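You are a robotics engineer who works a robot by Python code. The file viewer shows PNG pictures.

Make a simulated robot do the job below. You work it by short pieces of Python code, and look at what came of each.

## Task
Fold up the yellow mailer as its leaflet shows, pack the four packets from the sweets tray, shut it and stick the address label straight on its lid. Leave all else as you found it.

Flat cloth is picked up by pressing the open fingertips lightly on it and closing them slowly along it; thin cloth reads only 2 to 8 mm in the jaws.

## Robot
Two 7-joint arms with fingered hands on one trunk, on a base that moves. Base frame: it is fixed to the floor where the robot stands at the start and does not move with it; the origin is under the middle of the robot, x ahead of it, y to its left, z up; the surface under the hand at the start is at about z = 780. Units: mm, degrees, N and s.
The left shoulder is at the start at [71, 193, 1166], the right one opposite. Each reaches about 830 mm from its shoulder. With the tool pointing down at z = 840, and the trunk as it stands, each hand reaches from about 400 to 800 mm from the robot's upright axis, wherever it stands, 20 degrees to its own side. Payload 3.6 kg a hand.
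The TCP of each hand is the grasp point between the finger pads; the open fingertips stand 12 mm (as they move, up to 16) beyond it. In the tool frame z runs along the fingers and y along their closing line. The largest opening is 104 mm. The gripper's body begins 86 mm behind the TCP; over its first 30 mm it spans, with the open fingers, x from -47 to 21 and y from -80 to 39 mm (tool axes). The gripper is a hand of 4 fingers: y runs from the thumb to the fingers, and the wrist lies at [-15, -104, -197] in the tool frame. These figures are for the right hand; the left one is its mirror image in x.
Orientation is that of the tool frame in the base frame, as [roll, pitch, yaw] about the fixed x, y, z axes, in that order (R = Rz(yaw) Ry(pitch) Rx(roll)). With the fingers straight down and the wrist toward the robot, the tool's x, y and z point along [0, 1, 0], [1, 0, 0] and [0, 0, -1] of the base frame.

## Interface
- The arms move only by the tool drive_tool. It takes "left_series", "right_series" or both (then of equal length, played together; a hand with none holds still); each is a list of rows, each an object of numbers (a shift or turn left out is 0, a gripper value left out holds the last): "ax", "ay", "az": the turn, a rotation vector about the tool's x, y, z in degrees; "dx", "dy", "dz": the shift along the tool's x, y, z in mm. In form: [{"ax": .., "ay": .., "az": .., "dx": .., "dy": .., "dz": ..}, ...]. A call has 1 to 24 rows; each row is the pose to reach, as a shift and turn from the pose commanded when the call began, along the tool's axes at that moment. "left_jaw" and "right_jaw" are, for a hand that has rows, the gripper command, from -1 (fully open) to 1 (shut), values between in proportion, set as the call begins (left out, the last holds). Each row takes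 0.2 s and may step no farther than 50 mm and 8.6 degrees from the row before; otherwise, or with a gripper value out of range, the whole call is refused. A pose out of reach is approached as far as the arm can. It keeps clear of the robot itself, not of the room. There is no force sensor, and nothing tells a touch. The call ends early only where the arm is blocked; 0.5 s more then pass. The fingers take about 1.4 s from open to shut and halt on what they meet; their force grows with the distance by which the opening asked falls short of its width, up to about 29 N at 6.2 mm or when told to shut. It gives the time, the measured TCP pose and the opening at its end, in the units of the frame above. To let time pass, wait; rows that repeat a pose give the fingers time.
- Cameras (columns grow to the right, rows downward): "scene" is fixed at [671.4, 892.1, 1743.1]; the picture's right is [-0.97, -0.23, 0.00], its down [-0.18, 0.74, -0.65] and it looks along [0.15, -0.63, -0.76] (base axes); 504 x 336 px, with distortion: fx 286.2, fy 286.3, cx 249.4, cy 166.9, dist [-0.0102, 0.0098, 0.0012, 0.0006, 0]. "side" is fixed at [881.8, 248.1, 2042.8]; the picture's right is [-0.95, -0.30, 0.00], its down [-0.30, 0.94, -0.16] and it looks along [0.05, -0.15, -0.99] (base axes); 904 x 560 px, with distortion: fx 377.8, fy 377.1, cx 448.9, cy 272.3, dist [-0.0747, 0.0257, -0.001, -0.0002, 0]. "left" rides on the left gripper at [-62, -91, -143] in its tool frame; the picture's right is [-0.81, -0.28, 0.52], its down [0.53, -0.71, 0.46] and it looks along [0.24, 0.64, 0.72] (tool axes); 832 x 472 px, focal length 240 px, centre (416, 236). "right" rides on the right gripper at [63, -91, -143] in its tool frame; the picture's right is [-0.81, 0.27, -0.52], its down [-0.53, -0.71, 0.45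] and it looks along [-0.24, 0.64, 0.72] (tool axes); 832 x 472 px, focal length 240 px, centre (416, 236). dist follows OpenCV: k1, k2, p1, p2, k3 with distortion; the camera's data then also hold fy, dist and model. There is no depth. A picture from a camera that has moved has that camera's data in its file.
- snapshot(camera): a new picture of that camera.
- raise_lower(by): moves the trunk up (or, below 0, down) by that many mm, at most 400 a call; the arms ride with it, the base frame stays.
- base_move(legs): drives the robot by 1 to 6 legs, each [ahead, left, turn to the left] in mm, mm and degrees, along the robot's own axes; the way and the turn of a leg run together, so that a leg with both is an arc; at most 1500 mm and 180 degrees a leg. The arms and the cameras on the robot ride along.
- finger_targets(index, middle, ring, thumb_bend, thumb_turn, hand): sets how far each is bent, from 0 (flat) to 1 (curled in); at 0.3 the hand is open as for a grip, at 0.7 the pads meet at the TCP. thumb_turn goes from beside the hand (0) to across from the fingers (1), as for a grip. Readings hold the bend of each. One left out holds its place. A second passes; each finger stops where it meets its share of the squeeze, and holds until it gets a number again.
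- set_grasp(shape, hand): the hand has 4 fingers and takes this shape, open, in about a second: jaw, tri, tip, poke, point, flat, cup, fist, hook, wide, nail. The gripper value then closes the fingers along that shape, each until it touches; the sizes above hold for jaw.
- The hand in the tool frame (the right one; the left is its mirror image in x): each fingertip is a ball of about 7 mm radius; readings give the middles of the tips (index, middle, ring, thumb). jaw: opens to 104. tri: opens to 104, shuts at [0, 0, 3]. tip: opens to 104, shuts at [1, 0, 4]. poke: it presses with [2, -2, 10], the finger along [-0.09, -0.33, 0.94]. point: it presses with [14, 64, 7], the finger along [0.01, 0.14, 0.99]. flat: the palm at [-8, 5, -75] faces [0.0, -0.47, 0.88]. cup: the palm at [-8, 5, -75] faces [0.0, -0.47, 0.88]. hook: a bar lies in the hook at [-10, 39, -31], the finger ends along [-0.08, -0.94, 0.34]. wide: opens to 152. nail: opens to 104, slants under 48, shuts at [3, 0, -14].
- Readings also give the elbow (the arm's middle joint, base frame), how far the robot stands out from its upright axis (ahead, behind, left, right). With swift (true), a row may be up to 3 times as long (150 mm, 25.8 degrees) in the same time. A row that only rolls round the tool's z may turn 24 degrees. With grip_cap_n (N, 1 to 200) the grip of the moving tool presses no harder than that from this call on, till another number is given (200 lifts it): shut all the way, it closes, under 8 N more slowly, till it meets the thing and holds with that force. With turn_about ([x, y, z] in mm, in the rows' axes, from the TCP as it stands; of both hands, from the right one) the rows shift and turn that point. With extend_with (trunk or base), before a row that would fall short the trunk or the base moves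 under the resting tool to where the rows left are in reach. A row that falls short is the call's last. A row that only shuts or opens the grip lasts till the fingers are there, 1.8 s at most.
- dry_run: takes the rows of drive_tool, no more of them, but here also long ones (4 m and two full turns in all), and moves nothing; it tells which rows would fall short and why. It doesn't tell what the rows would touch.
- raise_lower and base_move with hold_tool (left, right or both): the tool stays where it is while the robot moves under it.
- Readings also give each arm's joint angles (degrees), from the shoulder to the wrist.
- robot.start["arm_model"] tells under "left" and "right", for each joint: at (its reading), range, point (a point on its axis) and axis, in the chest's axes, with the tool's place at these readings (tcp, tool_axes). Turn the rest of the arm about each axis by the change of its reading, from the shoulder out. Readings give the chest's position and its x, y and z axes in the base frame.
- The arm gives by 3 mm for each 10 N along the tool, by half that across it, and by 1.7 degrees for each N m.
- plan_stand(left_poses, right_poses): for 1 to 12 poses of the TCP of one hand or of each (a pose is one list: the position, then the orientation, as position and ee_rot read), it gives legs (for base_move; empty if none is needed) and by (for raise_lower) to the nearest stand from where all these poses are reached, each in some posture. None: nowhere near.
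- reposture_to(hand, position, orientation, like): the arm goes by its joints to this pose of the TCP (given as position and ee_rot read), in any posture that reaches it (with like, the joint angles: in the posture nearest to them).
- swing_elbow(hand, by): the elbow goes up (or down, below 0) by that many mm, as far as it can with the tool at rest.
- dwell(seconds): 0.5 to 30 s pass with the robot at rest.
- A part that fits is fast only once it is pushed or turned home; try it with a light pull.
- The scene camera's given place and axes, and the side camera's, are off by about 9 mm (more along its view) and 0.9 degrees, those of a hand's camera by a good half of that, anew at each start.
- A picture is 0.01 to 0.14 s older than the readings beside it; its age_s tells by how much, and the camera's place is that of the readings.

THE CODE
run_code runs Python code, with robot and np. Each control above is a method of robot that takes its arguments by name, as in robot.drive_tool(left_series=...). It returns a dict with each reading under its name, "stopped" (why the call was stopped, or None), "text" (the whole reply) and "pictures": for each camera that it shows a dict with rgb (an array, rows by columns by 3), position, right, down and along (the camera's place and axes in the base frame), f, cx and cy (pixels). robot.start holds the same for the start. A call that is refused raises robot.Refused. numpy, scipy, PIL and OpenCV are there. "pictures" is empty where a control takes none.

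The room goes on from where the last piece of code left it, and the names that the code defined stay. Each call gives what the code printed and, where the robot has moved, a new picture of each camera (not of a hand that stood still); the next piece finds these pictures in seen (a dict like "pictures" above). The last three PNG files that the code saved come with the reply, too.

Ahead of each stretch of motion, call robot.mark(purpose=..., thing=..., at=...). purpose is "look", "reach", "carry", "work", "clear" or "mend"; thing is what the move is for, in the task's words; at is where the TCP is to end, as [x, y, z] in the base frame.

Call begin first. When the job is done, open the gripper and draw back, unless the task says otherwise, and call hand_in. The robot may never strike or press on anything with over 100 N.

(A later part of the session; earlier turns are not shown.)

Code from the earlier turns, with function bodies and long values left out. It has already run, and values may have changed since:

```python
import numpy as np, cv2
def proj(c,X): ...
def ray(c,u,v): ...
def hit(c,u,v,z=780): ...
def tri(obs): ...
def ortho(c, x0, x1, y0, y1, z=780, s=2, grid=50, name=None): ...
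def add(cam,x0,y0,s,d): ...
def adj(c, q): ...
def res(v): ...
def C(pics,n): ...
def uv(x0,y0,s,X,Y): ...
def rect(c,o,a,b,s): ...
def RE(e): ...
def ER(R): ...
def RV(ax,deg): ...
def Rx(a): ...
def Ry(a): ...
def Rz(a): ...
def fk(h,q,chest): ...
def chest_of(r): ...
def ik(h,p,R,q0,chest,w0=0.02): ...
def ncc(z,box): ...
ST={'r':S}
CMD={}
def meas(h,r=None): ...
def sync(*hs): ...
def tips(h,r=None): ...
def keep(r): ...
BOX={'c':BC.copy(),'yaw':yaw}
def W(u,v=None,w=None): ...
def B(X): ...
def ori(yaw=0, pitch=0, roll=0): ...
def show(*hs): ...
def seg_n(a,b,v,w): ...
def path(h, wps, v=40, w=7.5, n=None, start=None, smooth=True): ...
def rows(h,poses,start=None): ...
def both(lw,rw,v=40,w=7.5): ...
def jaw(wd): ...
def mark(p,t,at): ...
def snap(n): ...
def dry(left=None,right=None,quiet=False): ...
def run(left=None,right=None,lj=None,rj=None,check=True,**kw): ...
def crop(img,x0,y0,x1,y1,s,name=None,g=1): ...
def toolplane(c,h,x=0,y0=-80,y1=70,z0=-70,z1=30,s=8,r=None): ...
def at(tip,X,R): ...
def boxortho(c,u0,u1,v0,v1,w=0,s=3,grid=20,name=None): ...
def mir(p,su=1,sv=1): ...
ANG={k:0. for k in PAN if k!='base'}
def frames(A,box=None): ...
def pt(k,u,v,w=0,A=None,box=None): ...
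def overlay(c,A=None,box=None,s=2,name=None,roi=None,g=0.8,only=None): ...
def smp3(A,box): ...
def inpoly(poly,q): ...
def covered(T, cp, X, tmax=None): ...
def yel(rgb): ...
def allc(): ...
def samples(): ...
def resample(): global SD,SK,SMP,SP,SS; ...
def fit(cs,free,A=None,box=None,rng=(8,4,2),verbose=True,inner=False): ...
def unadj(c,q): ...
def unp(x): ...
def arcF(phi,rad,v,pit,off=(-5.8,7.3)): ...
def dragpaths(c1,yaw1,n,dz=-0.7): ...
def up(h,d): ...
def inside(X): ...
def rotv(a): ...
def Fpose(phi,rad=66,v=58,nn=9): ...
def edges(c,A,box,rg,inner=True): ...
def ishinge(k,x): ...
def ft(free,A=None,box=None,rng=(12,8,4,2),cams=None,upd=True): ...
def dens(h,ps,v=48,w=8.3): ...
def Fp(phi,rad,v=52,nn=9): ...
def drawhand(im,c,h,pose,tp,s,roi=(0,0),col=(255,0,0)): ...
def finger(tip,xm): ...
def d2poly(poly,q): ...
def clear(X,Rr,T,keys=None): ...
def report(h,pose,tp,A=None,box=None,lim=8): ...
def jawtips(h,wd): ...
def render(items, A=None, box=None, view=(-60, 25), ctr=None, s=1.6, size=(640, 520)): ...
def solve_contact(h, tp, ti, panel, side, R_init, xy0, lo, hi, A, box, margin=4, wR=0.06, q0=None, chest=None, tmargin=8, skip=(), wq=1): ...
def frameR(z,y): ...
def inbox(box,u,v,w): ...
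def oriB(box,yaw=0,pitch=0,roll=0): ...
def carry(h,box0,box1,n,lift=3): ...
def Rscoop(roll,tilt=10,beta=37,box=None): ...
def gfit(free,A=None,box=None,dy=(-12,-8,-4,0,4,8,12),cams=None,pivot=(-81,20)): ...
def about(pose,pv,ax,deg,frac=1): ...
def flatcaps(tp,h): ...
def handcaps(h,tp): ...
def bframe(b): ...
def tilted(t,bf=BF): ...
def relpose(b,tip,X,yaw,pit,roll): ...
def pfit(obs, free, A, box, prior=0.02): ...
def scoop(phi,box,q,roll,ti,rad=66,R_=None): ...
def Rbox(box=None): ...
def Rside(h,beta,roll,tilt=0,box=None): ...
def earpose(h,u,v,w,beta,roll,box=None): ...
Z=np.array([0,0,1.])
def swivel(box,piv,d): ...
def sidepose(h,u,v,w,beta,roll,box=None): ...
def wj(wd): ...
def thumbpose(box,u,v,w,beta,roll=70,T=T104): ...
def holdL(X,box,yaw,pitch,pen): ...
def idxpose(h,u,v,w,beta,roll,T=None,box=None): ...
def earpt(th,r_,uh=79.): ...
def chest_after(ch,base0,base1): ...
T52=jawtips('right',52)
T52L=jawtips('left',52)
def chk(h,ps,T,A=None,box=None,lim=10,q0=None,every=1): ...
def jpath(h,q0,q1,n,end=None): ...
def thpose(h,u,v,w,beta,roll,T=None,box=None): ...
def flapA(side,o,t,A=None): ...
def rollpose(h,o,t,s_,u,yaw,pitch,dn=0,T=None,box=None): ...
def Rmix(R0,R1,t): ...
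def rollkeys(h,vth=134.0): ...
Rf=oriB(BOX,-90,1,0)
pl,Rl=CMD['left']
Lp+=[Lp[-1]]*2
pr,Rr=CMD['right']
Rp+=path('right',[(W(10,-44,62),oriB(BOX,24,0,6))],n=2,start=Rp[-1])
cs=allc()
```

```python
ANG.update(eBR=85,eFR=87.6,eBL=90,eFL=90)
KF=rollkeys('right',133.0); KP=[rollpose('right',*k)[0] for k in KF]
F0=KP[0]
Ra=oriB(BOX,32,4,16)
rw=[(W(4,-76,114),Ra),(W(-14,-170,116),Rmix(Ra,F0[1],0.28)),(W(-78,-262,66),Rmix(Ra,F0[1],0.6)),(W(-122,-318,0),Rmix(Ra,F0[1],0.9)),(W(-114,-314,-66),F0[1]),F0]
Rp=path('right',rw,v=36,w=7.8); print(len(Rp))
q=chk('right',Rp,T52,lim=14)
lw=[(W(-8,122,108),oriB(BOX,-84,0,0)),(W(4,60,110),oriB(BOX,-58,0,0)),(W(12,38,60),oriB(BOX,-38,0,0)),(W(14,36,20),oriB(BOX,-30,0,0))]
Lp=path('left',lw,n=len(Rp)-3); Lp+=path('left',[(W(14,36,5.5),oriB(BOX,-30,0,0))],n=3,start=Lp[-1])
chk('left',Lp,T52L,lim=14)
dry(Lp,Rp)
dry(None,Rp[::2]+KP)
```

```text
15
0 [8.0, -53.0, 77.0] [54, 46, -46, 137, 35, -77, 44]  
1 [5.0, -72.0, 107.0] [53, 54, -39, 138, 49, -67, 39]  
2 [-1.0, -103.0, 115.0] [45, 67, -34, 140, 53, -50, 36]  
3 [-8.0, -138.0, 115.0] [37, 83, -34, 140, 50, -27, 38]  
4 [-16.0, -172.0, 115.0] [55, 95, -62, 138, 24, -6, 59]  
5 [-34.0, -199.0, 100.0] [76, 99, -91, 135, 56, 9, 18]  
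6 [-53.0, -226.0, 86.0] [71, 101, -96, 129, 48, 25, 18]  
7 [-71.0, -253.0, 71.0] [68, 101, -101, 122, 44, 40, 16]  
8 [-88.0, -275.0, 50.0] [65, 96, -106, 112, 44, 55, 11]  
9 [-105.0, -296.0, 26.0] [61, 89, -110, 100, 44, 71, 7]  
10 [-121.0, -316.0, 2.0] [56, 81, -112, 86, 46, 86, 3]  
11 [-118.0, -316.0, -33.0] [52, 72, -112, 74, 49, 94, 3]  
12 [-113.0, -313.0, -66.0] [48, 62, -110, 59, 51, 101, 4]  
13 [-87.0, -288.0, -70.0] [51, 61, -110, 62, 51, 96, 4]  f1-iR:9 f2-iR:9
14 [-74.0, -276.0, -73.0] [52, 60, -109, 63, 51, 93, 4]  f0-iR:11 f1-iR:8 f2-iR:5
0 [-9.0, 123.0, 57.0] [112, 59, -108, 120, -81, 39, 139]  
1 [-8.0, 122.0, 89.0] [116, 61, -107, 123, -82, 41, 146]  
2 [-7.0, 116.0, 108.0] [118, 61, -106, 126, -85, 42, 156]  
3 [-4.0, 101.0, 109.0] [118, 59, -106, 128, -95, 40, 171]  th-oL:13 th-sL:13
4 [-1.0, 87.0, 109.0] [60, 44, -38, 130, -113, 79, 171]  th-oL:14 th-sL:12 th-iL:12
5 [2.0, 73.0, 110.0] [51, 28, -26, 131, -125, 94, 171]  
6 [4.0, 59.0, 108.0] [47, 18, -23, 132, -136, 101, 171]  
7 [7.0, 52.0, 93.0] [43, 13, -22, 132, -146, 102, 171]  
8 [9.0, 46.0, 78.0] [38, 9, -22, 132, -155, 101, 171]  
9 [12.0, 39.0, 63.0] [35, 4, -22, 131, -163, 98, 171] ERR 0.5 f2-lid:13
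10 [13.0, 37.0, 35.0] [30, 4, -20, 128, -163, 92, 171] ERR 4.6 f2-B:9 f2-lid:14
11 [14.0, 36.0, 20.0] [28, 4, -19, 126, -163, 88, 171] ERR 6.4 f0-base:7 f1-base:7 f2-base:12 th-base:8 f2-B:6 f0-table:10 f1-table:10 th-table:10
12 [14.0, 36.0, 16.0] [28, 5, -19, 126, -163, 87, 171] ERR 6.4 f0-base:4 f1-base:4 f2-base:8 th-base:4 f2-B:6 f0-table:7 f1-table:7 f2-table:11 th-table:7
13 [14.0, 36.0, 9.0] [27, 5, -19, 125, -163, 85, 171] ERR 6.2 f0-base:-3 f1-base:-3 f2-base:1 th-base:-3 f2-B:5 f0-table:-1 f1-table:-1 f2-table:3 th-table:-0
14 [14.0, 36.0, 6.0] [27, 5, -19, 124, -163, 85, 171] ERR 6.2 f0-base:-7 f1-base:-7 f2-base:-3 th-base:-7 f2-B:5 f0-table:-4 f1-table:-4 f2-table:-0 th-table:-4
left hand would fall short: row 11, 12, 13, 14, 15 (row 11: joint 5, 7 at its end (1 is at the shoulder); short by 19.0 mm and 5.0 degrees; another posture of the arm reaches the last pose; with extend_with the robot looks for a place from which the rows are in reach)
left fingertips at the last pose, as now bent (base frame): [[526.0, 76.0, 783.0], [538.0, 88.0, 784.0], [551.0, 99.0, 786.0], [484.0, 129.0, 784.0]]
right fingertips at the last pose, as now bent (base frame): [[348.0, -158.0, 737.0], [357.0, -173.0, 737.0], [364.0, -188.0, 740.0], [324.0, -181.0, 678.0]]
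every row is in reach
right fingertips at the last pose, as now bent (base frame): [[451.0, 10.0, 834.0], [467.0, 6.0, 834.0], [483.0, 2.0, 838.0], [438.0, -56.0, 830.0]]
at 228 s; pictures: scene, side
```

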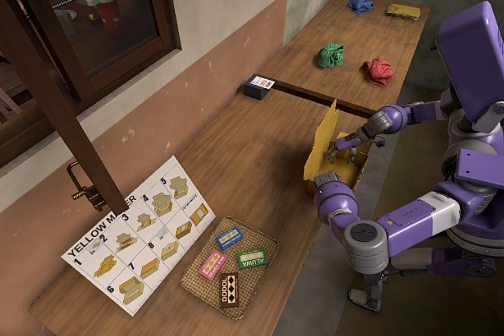

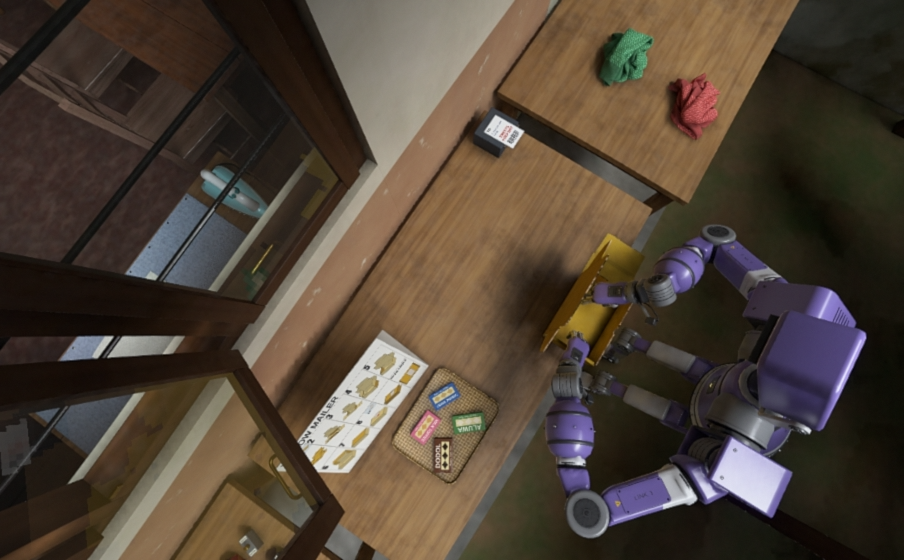

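```python
lw=[(W(-8,122,108),oriB(BOX,-88,0,0)),(W(6,50,110),oriB(BOX,-86,0,0)),(W(14,33,70),oriB(BOX,-85,0,0)),(W(14,32,20),oriB(BOX,-85,0,0))]
Lp=path('left',lw,n=12); Lp+=path('left',[(W(14,32,5.5),oriB(BOX,-85,0,0))],n=3,start=Lp[-1])
chk('left',Lp,T52L,lim=14,every=2); dry(Lp,None)
ch=chest_of(ST['r'])
q0=np.array(ST['r']['right_joint angles'])
qF,e1,_=ik('right',F0[0],F0[1],np.array([7,23,18,70,136,-85,-122.]),ch); print(np.round(qF),e1)
for t in np.linspace(0,1,7):
    f_=fk('right',q0+(qF-q0)*t,ch); M=Rbox().T@f_[1]
    print(np.round(B(f_[0])),np.round(M[:,1],2),np.round(M[:,2],2))
```

```text
0 [-9.0, 123.0, 52.0] [111, 58, -108, 119, -80, 39, 137]  
2 [-8.0, 122.0, 94.0] [116, 60, -106, 123, -78, 43, 142]  
4 [-2.0, 94.0, 109.0] [118, 55, -106, 123, -81, 43, 151]  th-oL:12 th-sL:12 th-iL:13
6 [6.0, 52.0, 110.0] [119, 47, -106, 121, -86, 41, 161]  
8 [13.0, 34.0, 73.0] [114, 43, -108, 117, -92, 37, 164]  
10 [14.0, 32.0, 31.0] [110, 41, -110, 113, -96, 33, 163]  
12 [14.0, 32.0, 16.0] [108, 40, -110, 111, -97, 32, 162]  f0-base:4 f1-base:4 f2-base:8 th-base:4 f0-table:7 f1-table:7 f2-table:11 th-table:7
14 [14.0, 32.0, 6.0] [107, 39, -111, 110, -97, 31, 162]  f0-base:-7 f1-base:-7 f2-base:-3 th-base:-7 f0-table:-4 f1-table:-4 f2-table:-0 th-table:-4
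every row is in reach
left fingertips at the last pose, as now bent (base frame): [[494.0, 69.0, 783.0], [511.0, 66.0, 784.0], [527.0, 62.0, 786.0], [513.0, 134.0, 784.0]]
[   8.   24.   20.   63.  137.  -89. -125.] 0.0017816167464361939
[ 10. -44.  61.] [ 0.91  0.41 -0.  ] [-0.04  0.09 -1.  ]
[ -9. -76.   8.] [ 0.74  0.63 -0.23] [-0.28 -0.02 -0.96]
[-35. -98. -26.] [ 0.52  0.83 -0.21] [-0.43  0.04 -0.9 ]
[ -55. -115.  -45.] [0.38 0.92 0.07] [-0.47  0.26 -0.84]
[ -64. -139.  -55.] [0.37 0.81 0.45] [-0.33  0.57 -0.75]
[ -63. -187.  -62.] [0.37 0.55 0.75] [ 0.05  0.79 -0.61]
[ -74. -276.  -73.] [0.3  0.36 0.88] [ 0.57  0.68 -0.47]
at 228 s; pictures: scene, side
```

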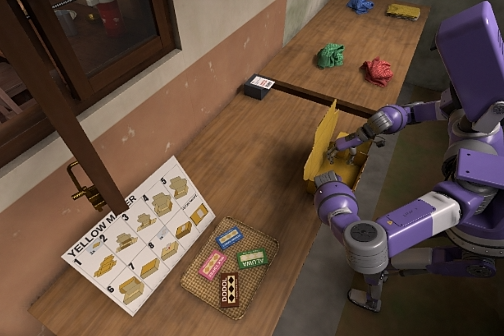

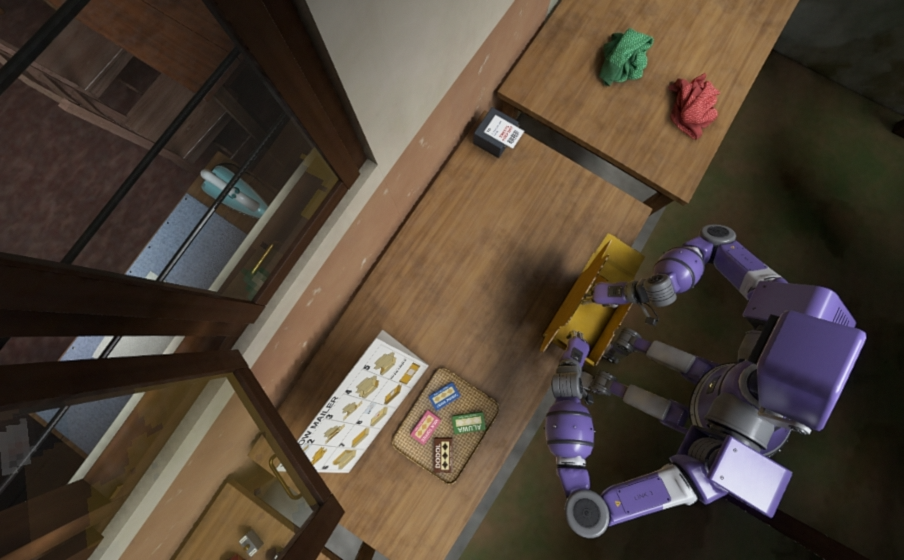

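```python
rw=[(W(4,-72,114),oriB(BOX,42,4,6)),(W(-10,-165,120),oriB(BOX,64,20,0)),(W(-66,-262,78),oriB(BOX,66,44,0)),(W(-118,-322,10),oriB(BOX,58,58,0)),(W(-112,-314,-66),F0[1]),F0]
Rp=path('right',rw,v=38,w=8); print(len(Rp))
q=chk('right',Rp,T52,lim=14)
chk('right',KP,T52,lim=-99,q0=q,every=2)
dry(None,Rp)
dry(None,Rp[::2]+KP+[(W(-8,-122,110),oriB(BOX,90,0,0)),(W(0,-60,110),oriB(BOX,40,0,0)),(W(14,-36,20),oriB(BOX,10,0,0))])
```

```text
16
0 [9.0, -50.0, 74.0] [56, 44, -48, 137, 33, -78, 43]  
1 [6.0, -63.0, 97.0] [57, 50, -45, 138, 43, -73, 35]  
2 [3.0, -79.0, 114.0] [57, 57, -42, 139, 53, -65, 25]  
3 [-1.0, -107.0, 116.0] [52, 69, -39, 138, 62, -48, 13]  
4 [-5.0, -134.0, 118.0] [47, 79, -39, 136, 77, -32, -7]  
5 [-9.0, -161.0, 120.0] [42, 88, -38, 132, 110, -23, -45]  
6 [-25.0, -192.0, 108.0] [61, 95, -68, 127, 163, -22, -104]  
7 [-43.0, -222.0, 95.0] [137, 102, -144, 120, 163, -37, -112]  
8 [-61.0, -253.0, 82.0] [139, 110, -146, 114, 163, -48, -117] ERR 8.3 
9 [-79.0, -278.0, 60.0] [138, 116, -146, 111, 163, -54, -121] ERR 18.9 
10 [-98.0, -299.0, 36.0] [137, 121, -146, 107, 163, -58, -124] ERR 31.8 
11 [-117.0, -321.0, 11.0] [169, 146, -146, 88, 138, -87, -109] ERR 21.0 
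12 [-115.0, -318.0, -26.0] [169, 146, -146, 85, 136, -86, -110] ERR 44.0 f1-iR:14
13 [-112.0, -314.0, -63.0] [169, 146, -146, 83, 134, -85, -111] ERR 69.4 
14 [-87.0, -290.0, -70.0] [169, 146, -146, 89, 130, -79, -106] ERR 89.8 f1-iR:10 f2-iR:9
15 [-74.0, -276.0, -73.0] [169, 146, -146, 93, 128, -77, -103] ERR 100.4 f0-iR:11 f1-iR:8 f2-iR:5
0 [-74.0, -276.0, -73.0] [169, 146, -146, 93, 128, -77, -103] ERR 100.4 
2 [-72.0, -268.0, 22.0] [165, 146, -146, 103, 136, -71, -101] ERR 50.9 
4 [-36.0, -204.0, 90.0] [169, 146, -146, 119, 129, -70, -87] ERR 57.5 
6 [-8.0, -134.0, 102.0] [169, 136, -146, 131, 124, -64, -77] ERR 106.1 
8 [-8.0, -109.0, 80.0] [66, 69, -67, 107, 152, -48, -104]  
10 [-8.0, -100.0, 53.0] [86, 63, -80, 120, 96, -48, -44]  
every row is in reach
right fingertips at the last pose, as now bent (base frame): [[348.0, -158.0, 737.0], [357.0, -173.0, 737.0], [364.0, -188.0, 740.0], [324.0, -181.0, 678.0]]
every row is in reach
right fingertips at the last pose, as now bent (base frame): [[520.0, 35.0, 798.0], [518.0, 18.0, 798.0], [518.0, 2.0, 802.0], [453.0, 36.0, 799.0]]
at 228 s; pictures: scene, side
```

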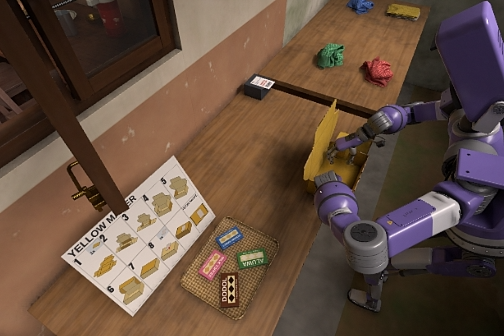

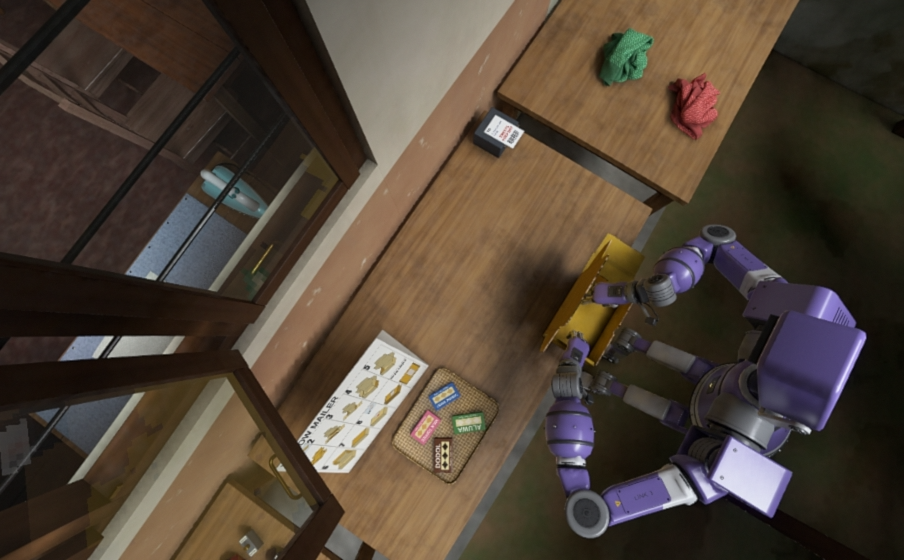

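```python
Lp2=Lp+[Lp[-1]]*(len(Rp)-len(Lp))
mark('reach','right side flap of the mailer',Rp[-1][0])
r=run(Lp2,Rp); print(r['stopped'])
cs=allc()
ft(['x','y','yaw','B','F','eBR','eFR'],rng=(12,8,4,2)); show(); print(inside(BOX['c']),ST['r']['right_elbow'])
overlay(cs[0],name='o0.png')
```

```text
None
n [101, 141, 192, 173] med 0.29 c [483.8  72.1 782. ] yaw -16.25 x=-0.1(0.3) y=-0.1(0.1) yaw=0.1(0.0) B=84.7(0.1) F=87.4(0.2) eBR=87.0(1.2) eFR=85.3(1.8)
left tcp(box) [13.6 31.7 12.5] meas-cmd [-0.5 -0.3  7. ] dang [-0.  -0.2  0. ] w 51.4 q [107.7, 39.8, -110.8, 110.7, -96.9, 31.6, 161.9]
   tips(tool) [[-5.5, 31.1, 3.9], [11.0, 32.6, 4.5], [27.9, 33.9, 1.9], [0.3, -35.3, 3.1]] bend [0.51, 0.51, 0.5, 0.49, 1.0]
   tips(box) [[10.8, 0.3, 8.6], [27.4, 0.2, 8.0], [44.3, 0.3, 10.7], [10.8, 66.9, 9.4]]
right tcp(box) [ -75.6 -275.8  -72.2] meas-cmd [-1.8  0.5  0.4] dang [-0.1  0.1  0. ] w 52.8 q [9.5, 20.0, 26.5, 62.8, 129.6, -92.7, -122.2]
   tips(tool) [[6.5, 33.1, 3.9], [-11.2, 33.4, 4.1], [-27.6, 34.1, 0.3], [0.4, -34.2, 2.6]] bend [0.5, 0.5, 0.5, 0.51, 1.0]
   tips(box) [[-68.3, -257.1, -44.8], [-54.6, -268.2, -44.7], [-44.0, -281.1, -42.3], [-84.8, -286.2, -103.6]]
21.32976210778899 [35.0, -113.3, 886.7]
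at 232 s; pictures: scene, right, left, side, o0.png
```

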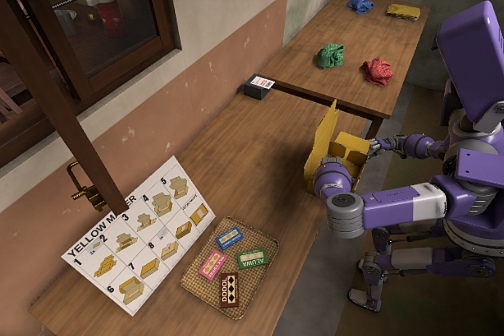

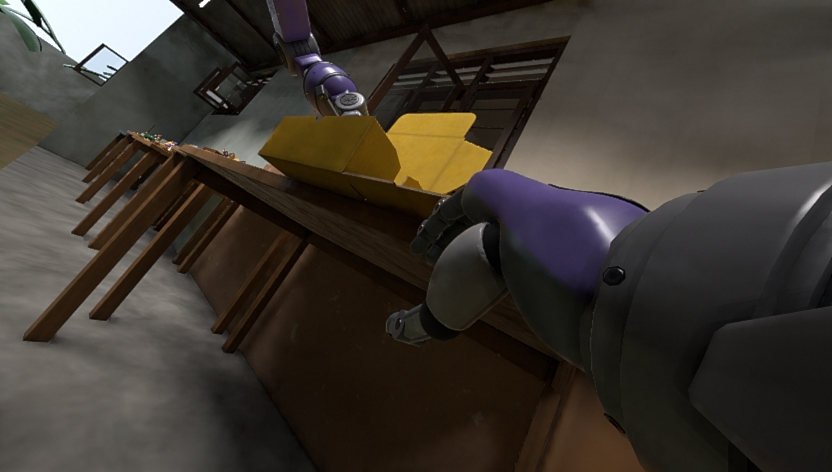

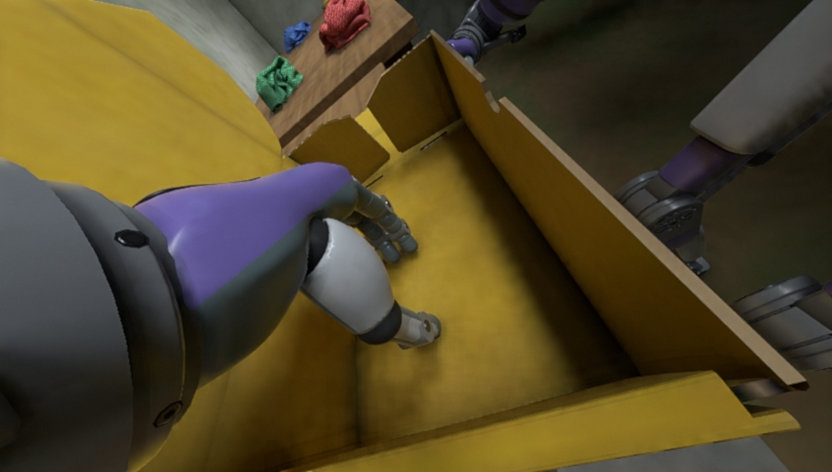

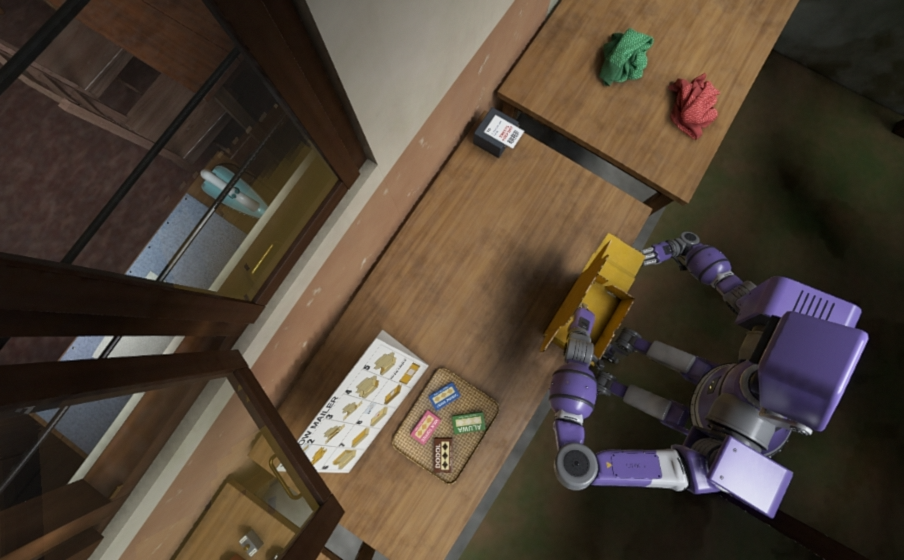

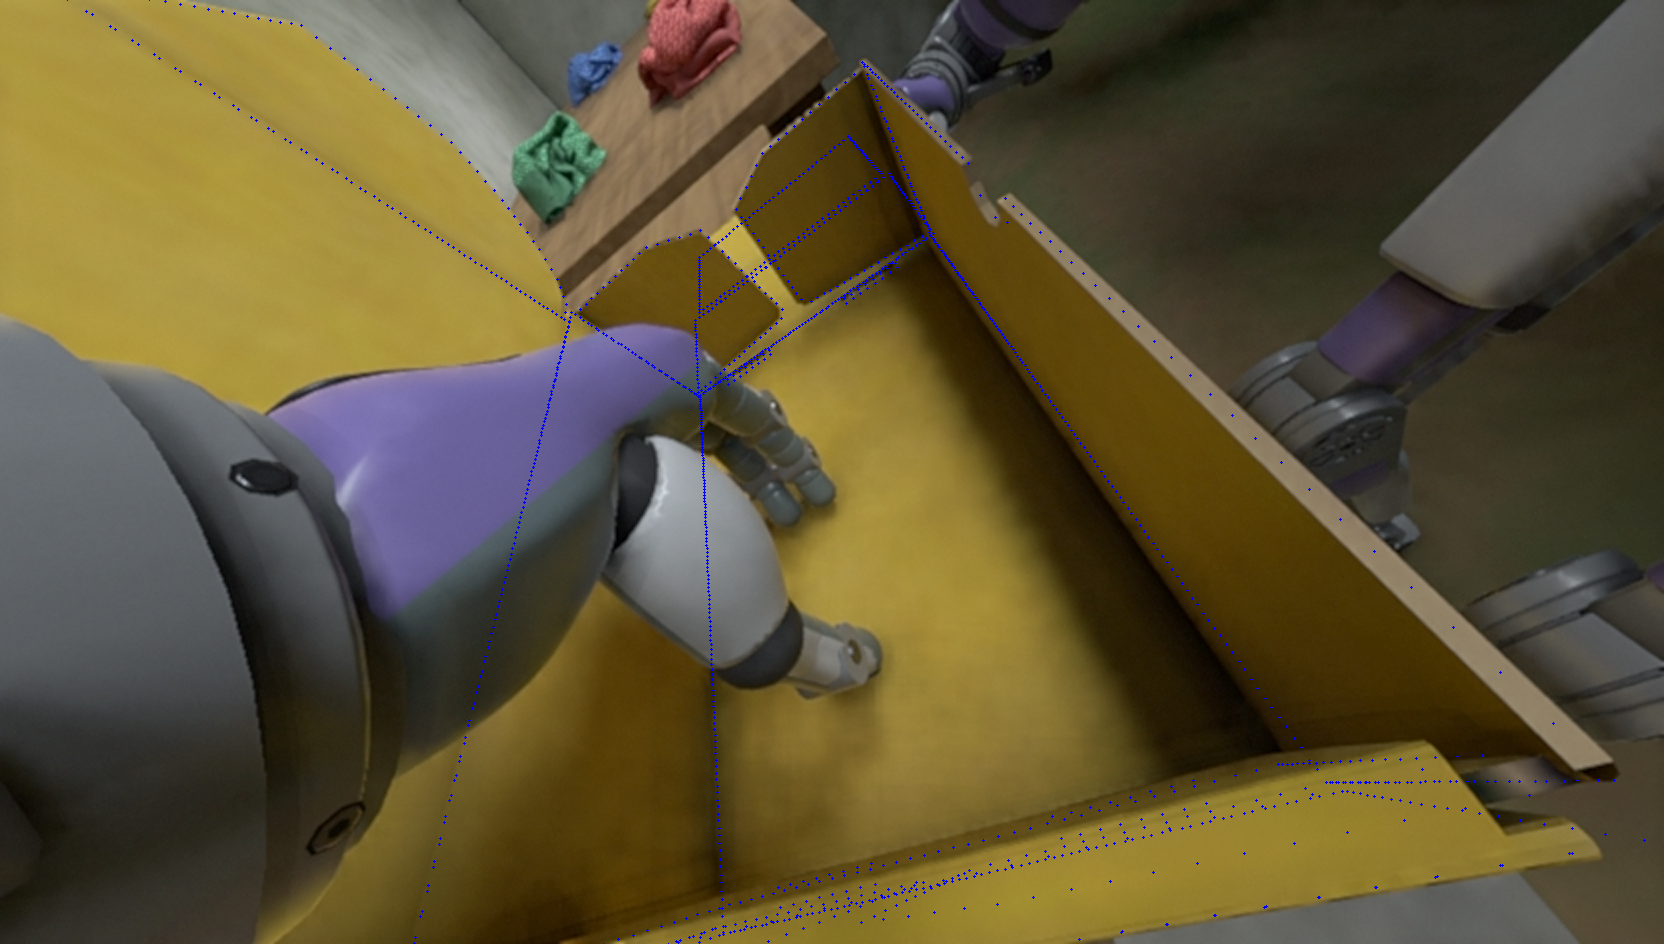

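```python
KF=rollkeys('right',133.5); KP=[rollpose('right',*k)[0] for k in KF]
Rp=path('right',KP[1:7],v=22,w=6); print(len(Rp))
mark('work','right side wall of the mailer',Rp[-1][0])
r=run(None,Rp)
cs=allc(); ANG.update(oR=90,sR=15,iR=15,eBR=93,eFR=93)
ft(['x','y','yaw','B','F','oR','iR'],rng=(16,12,8,4,2)); show(); print(inside(BOX['c']),ST['r']['right_elbow'])
overlay(cs[0],name='o0.png')
```

```text
14
n [74, 139, 231, 188] med 0.4 c [482.3  67.8 782. ] yaw -16.13 x=-1.4(0.3) y=-4.3(0.3) yaw=0.1(0.1) B=84.4(0.1) F=86.9(0.2) oR=92.3(0.6) iR=13.7(0.7)
left tcp(box) [13.6 36.6 12.5] meas-cmd [-0.7  0.   7. ] dang [-0.4 -0.   0. ] w 52.0 q [107.5, 39.8, -110.8, 110.7, -97.0, 31.3, 161.8]
   tips(tool) [[-6.0, 33.6, 4.7], [11.1, 32.6, 3.6], [27.9, 33.9, 1.9], [1.4, -33.8, 3.3]] bend [0.49, 0.5, 0.5, 0.5, 1.0]
   tips(box) [[10.5, 2.6, 8.0], [27.4, 5.0, 9.1], [44.3, 5.1, 10.9], [12.2, 70.3, 9.0]]
right tcp(box) [ -10.4 -132.7  101.8] meas-cmd [-2.3 -3.1  0.1] dang [-0.  -0.1  0.3] w 52.3 q [28.2, 34.7, 1.4, 97.6, 123.6, -86.1, -83.0]
   tips(tool) [[6.5, 33.1, 3.9], [-11.3, 32.9, 2.9], [-27.6, 34.1, 0.3], [0.4, -34.2, 2.6]] bend [0.51, 0.5, 0.5, 0.51, 1.0]
   tips(box) [[-17.0, -109.2, 125.5], [0.8, -110.1, 126.0], [17.1, -111.4, 128.5], [-10.7, -151.7, 73.2]]
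21.070409951484006 [112.2, -196.3, 912.6]
at 235 s; pictures: scene, right, side, o0.png
```

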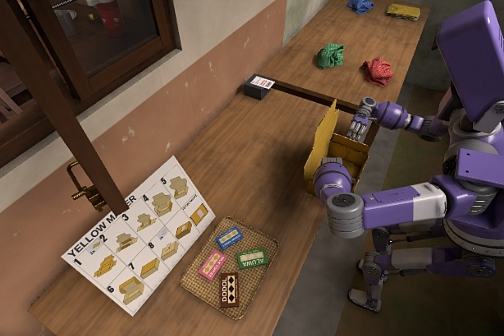

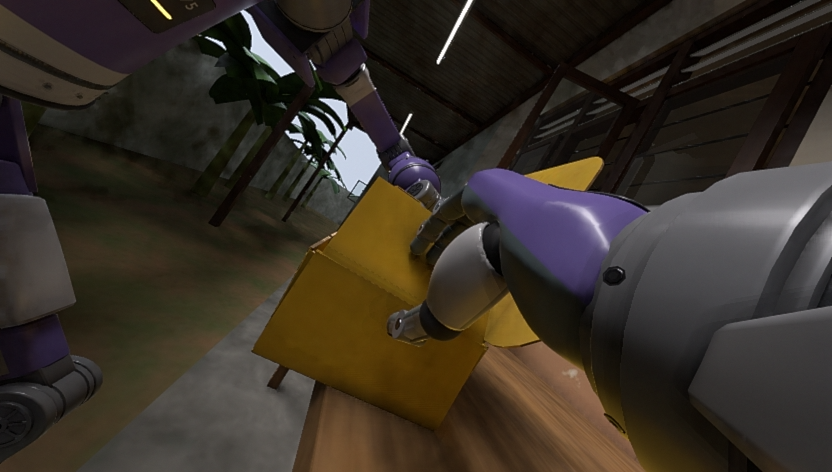

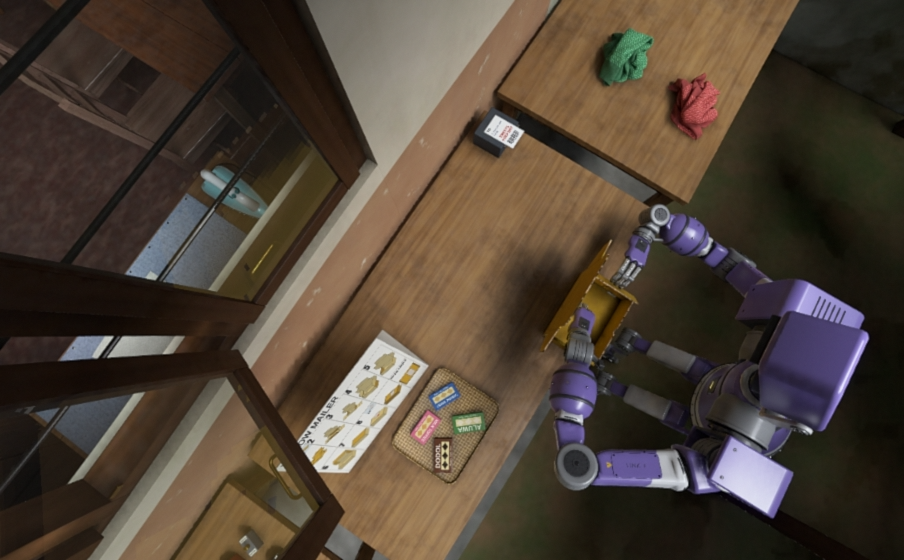

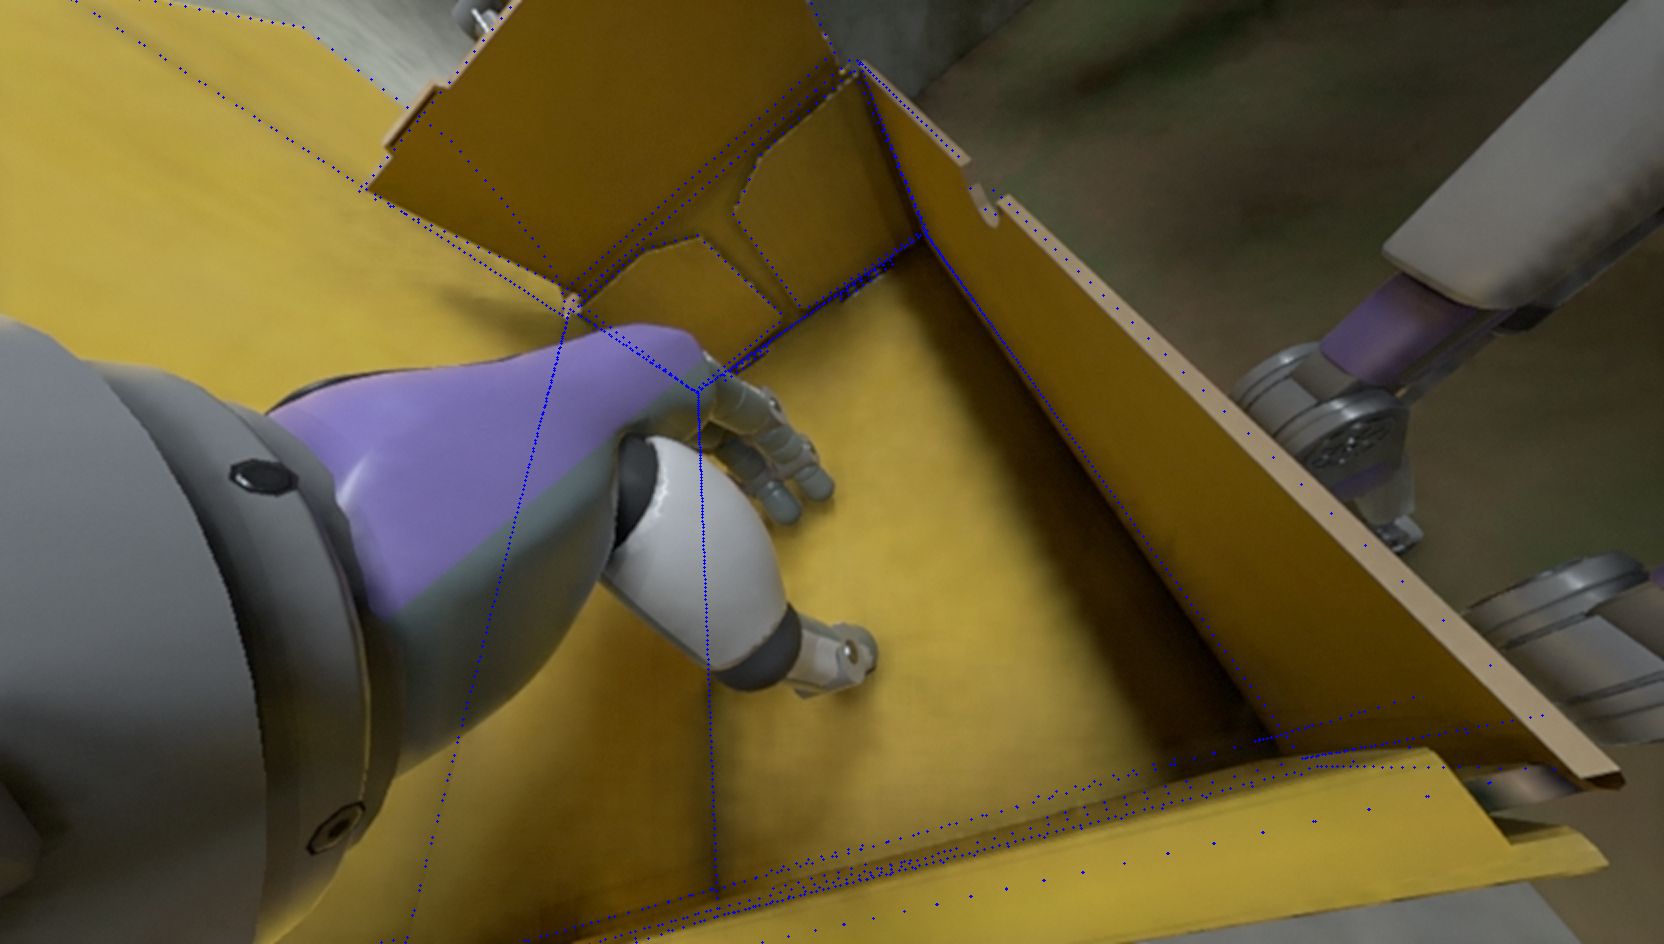

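```python
BOX.update(c=np.array([483.8,72.4,782.]),yaw=-16.25)
KF=rollkeys('right',133.0); KP=[rollpose('right',*k)[0] for k in KF]
Rp=path('right',KP[7:],v=10,w=4.5); print(len(Rp))
mark('work','right inner wall of the mailer',Rp[-1][0])
r=run(None,Rp); show()
cs=allc(); ANG.update(oR=90,sR=66,iR=64)
ft(['x','y','yaw','B','F','oR','iR'],rng=(12,8,4,2),upd=False)
overlay(cs[0],name='o0.png');overlay(cs[1],name='o1.png')
```

```text
13
left tcp(box) [13.9 31.7 12.6] meas-cmd [-0.3 -0.1  7.1] dang [ 0.1 -0.2 -0.1] w 51.6 q [107.8, 39.6, -110.8, 110.8, -97.2, 31.7, 162.2]
   tips(tool) [[-5.5, 33.4, 3.9], [11.1, 32.6, 3.6], [27.9, 33.9, 1.9], [0.0, -32.9, 2.8]] bend [0.5, 0.5, 0.5, 0.51, 1.0]
   tips(box) [[11.3, -2.1, 8.6], [27.7, 0.1, 9.0], [44.6, 0.2, 10.7], [11.1, 64.4, 9.9]]
right tcp(box) [  -8.5 -101.7   54.7] meas-cmd [-0.5 -1.4  1.3] dang [ 0.1 -0.1  0.4] w 52.3 q [44.9, 42.3, -24.7, 119.4, 79.0, -81.6, -46.3]
   tips(tool) [[6.5, 33.1, 3.9], [-10.5, 33.6, 3.3], [-27.6, 34.1, 0.3], [0.4, -34.2, 2.6]] bend [0.5, 0.5, 0.5, 0.51, 1.0]
   tips(box) [[-15.2, -68.5, 53.2], [1.8, -67.9, 53.8], [18.9, -67.5, 56.9], [-8.7, -135.7, 49.7]]
n [76, 198, 229, 163] med 0.44 c [483.5  70.3 782. ] yaw -16.13 x=-0.3(0.2) y=-2.1(0.2) yaw=0.1(0.0) B=85.1(0.1) F=87.1(0.2) oR=92.0(0.7) iR=63.8(0.8)
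at 238 s; pictures: scene, right, side, o0.png, o1.png
```

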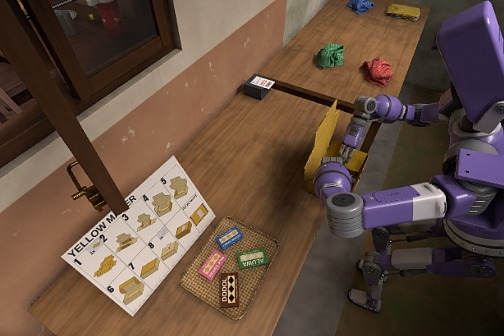

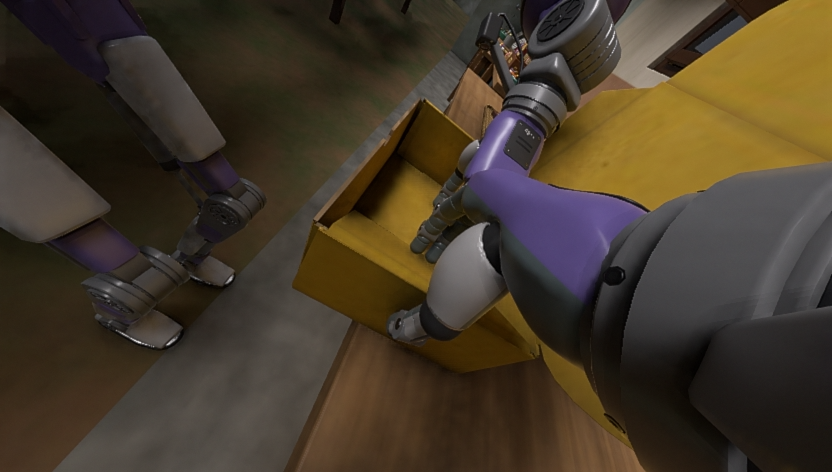

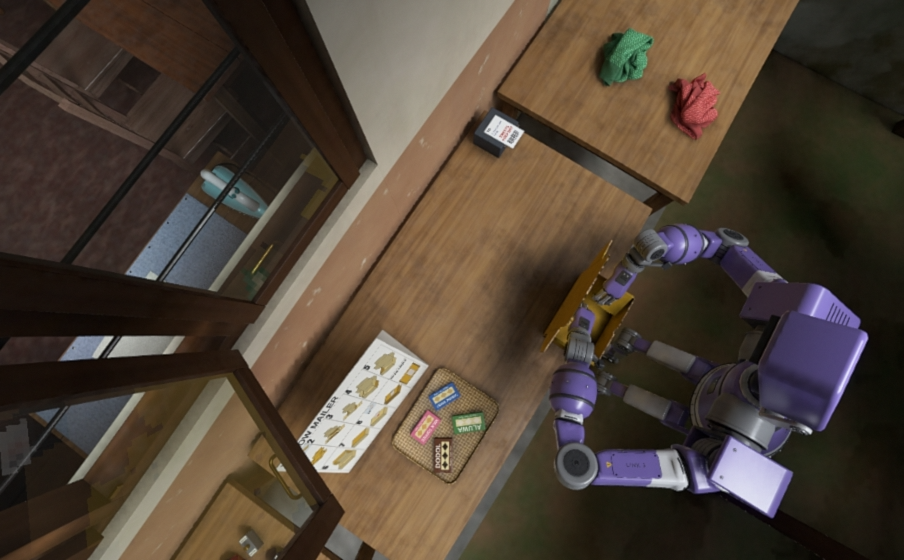

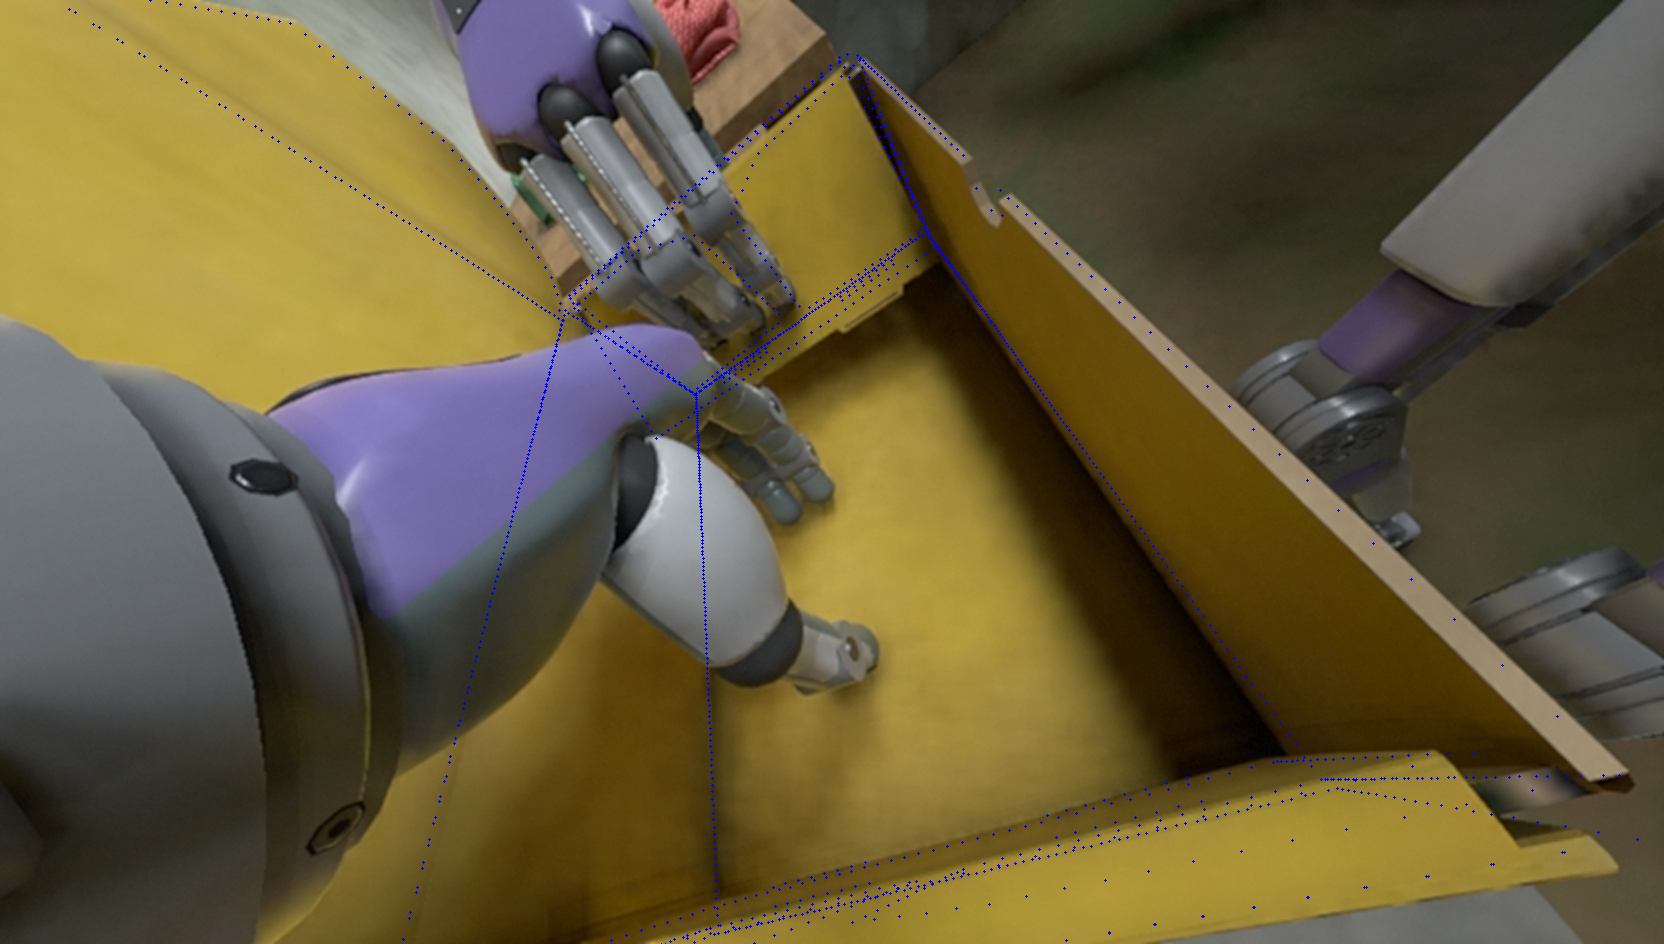

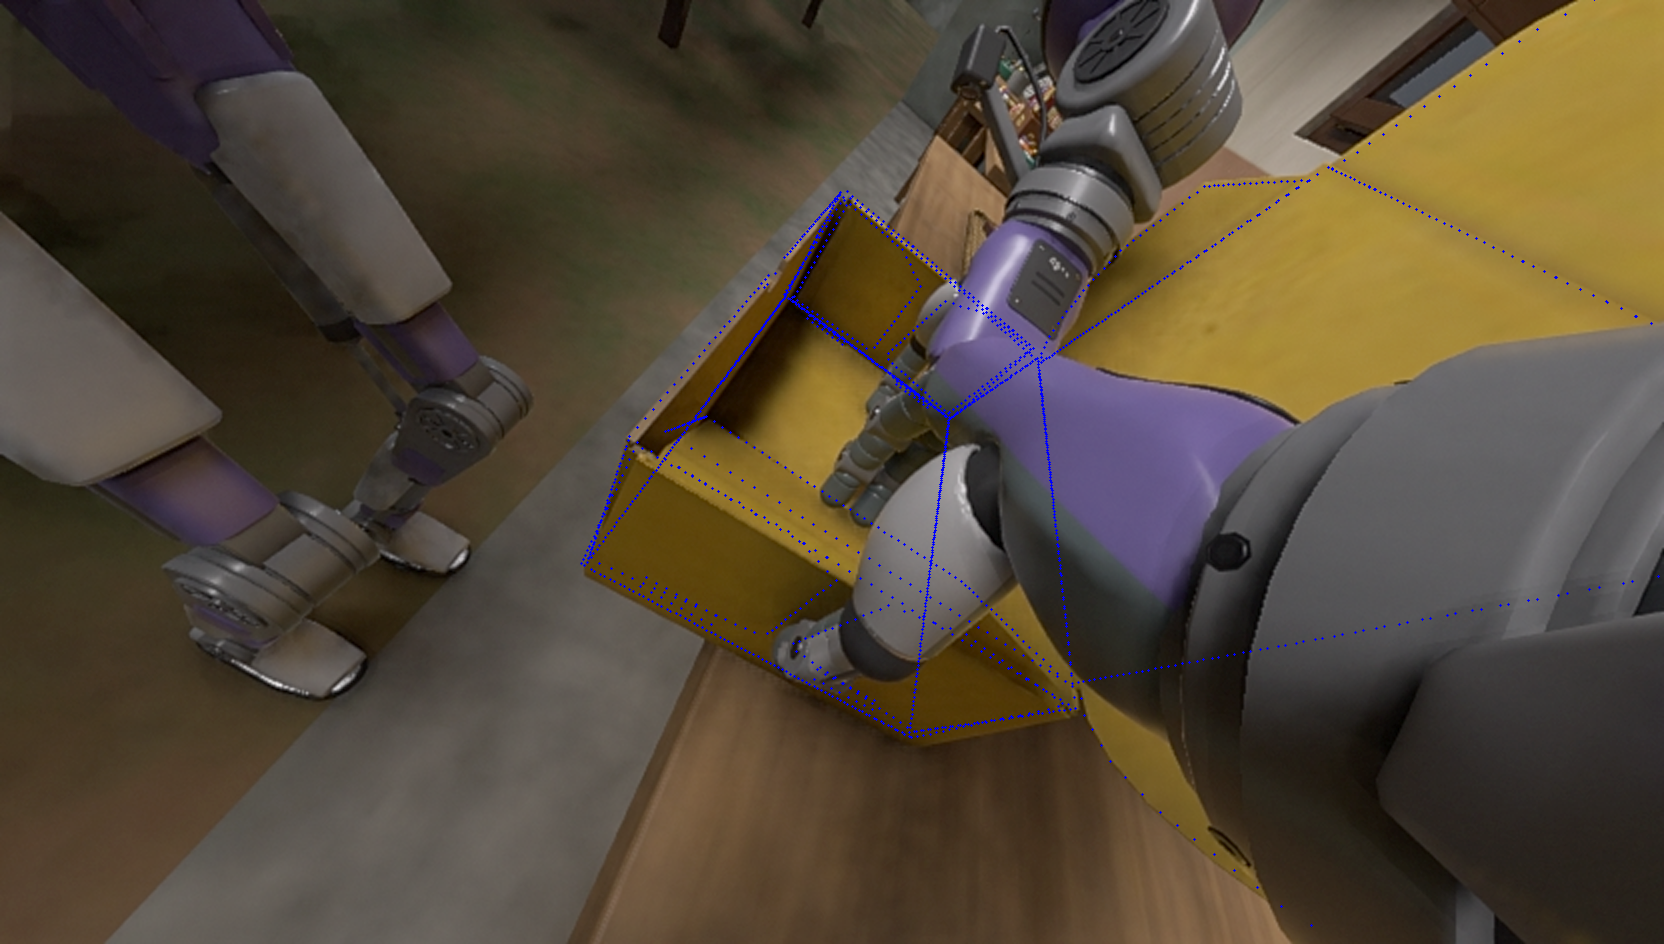

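```python
Rf=oriB(BOX,90,1,0)
Rp=path('right',[(W(-8,-105,46),oriB(BOX,90,3,0)),(W(-8,-123,39),Rf)],n=9)
Rp+=[Rp[-1]]*2
mark('work','right inner wall of the mailer',Rp[-1][0])
r=run(None,Rp,None,1.0)
r=keep(robot.dwell(seconds=1.5)); show()
cs=allc(); ANG.update(oR=90,sR=90,iR=90)
crop(cs[0]['rgb'],240,0,560,240,4,'c0.png',0.8)
```

```text
left tcp(box) [13.7 28.8 13.3] meas-cmd [-0.5 -2.9  7.8] dang [-0.3 -0.3 -0.1] w 53.2 q [107.7, 39.5, -110.8, 110.7, -97.3, 31.4, 162.3]
   tips(tool) [[-6.3, 32.1, 3.7], [10.9, 33.3, 3.5], [27.9, 33.9, 1.9], [0.4, -34.0, 3.0]] bend [0.5, 0.49, 0.5, 0.49, 1.0]
   tips(box) [[10.1, -3.7, 9.7], [27.4, -3.5, 10.0], [44.4, -2.6, 11.7], [11.2, 62.7, 10.2]]
right tcp(box) [  -8.6 -122.2   40.3] meas-cmd [-0.6  0.8  1.3] dang [ 0.3 -0.4  0.4] w 25.3 q [43.5, 44.6, -24.6, 118.3, 78.3, -81.3, -48.7]
   tips(tool) [[6.1, 21.8, 4.0], [-11.5, 23.5, 4.5], [-26.8, 22.1, 0.0], [1.1, -10.5, 0.4]] bend [0.58, 0.58, 0.59, 0.63, 1.0]
   tips(box) [[-14.8, -100.3, 36.8], [2.8, -98.5, 36.4], [18.1, -99.9, 41.0], [-9.6, -132.7, 39.6]]
at 244 s; pictures: scene, right, side, c0.png
```

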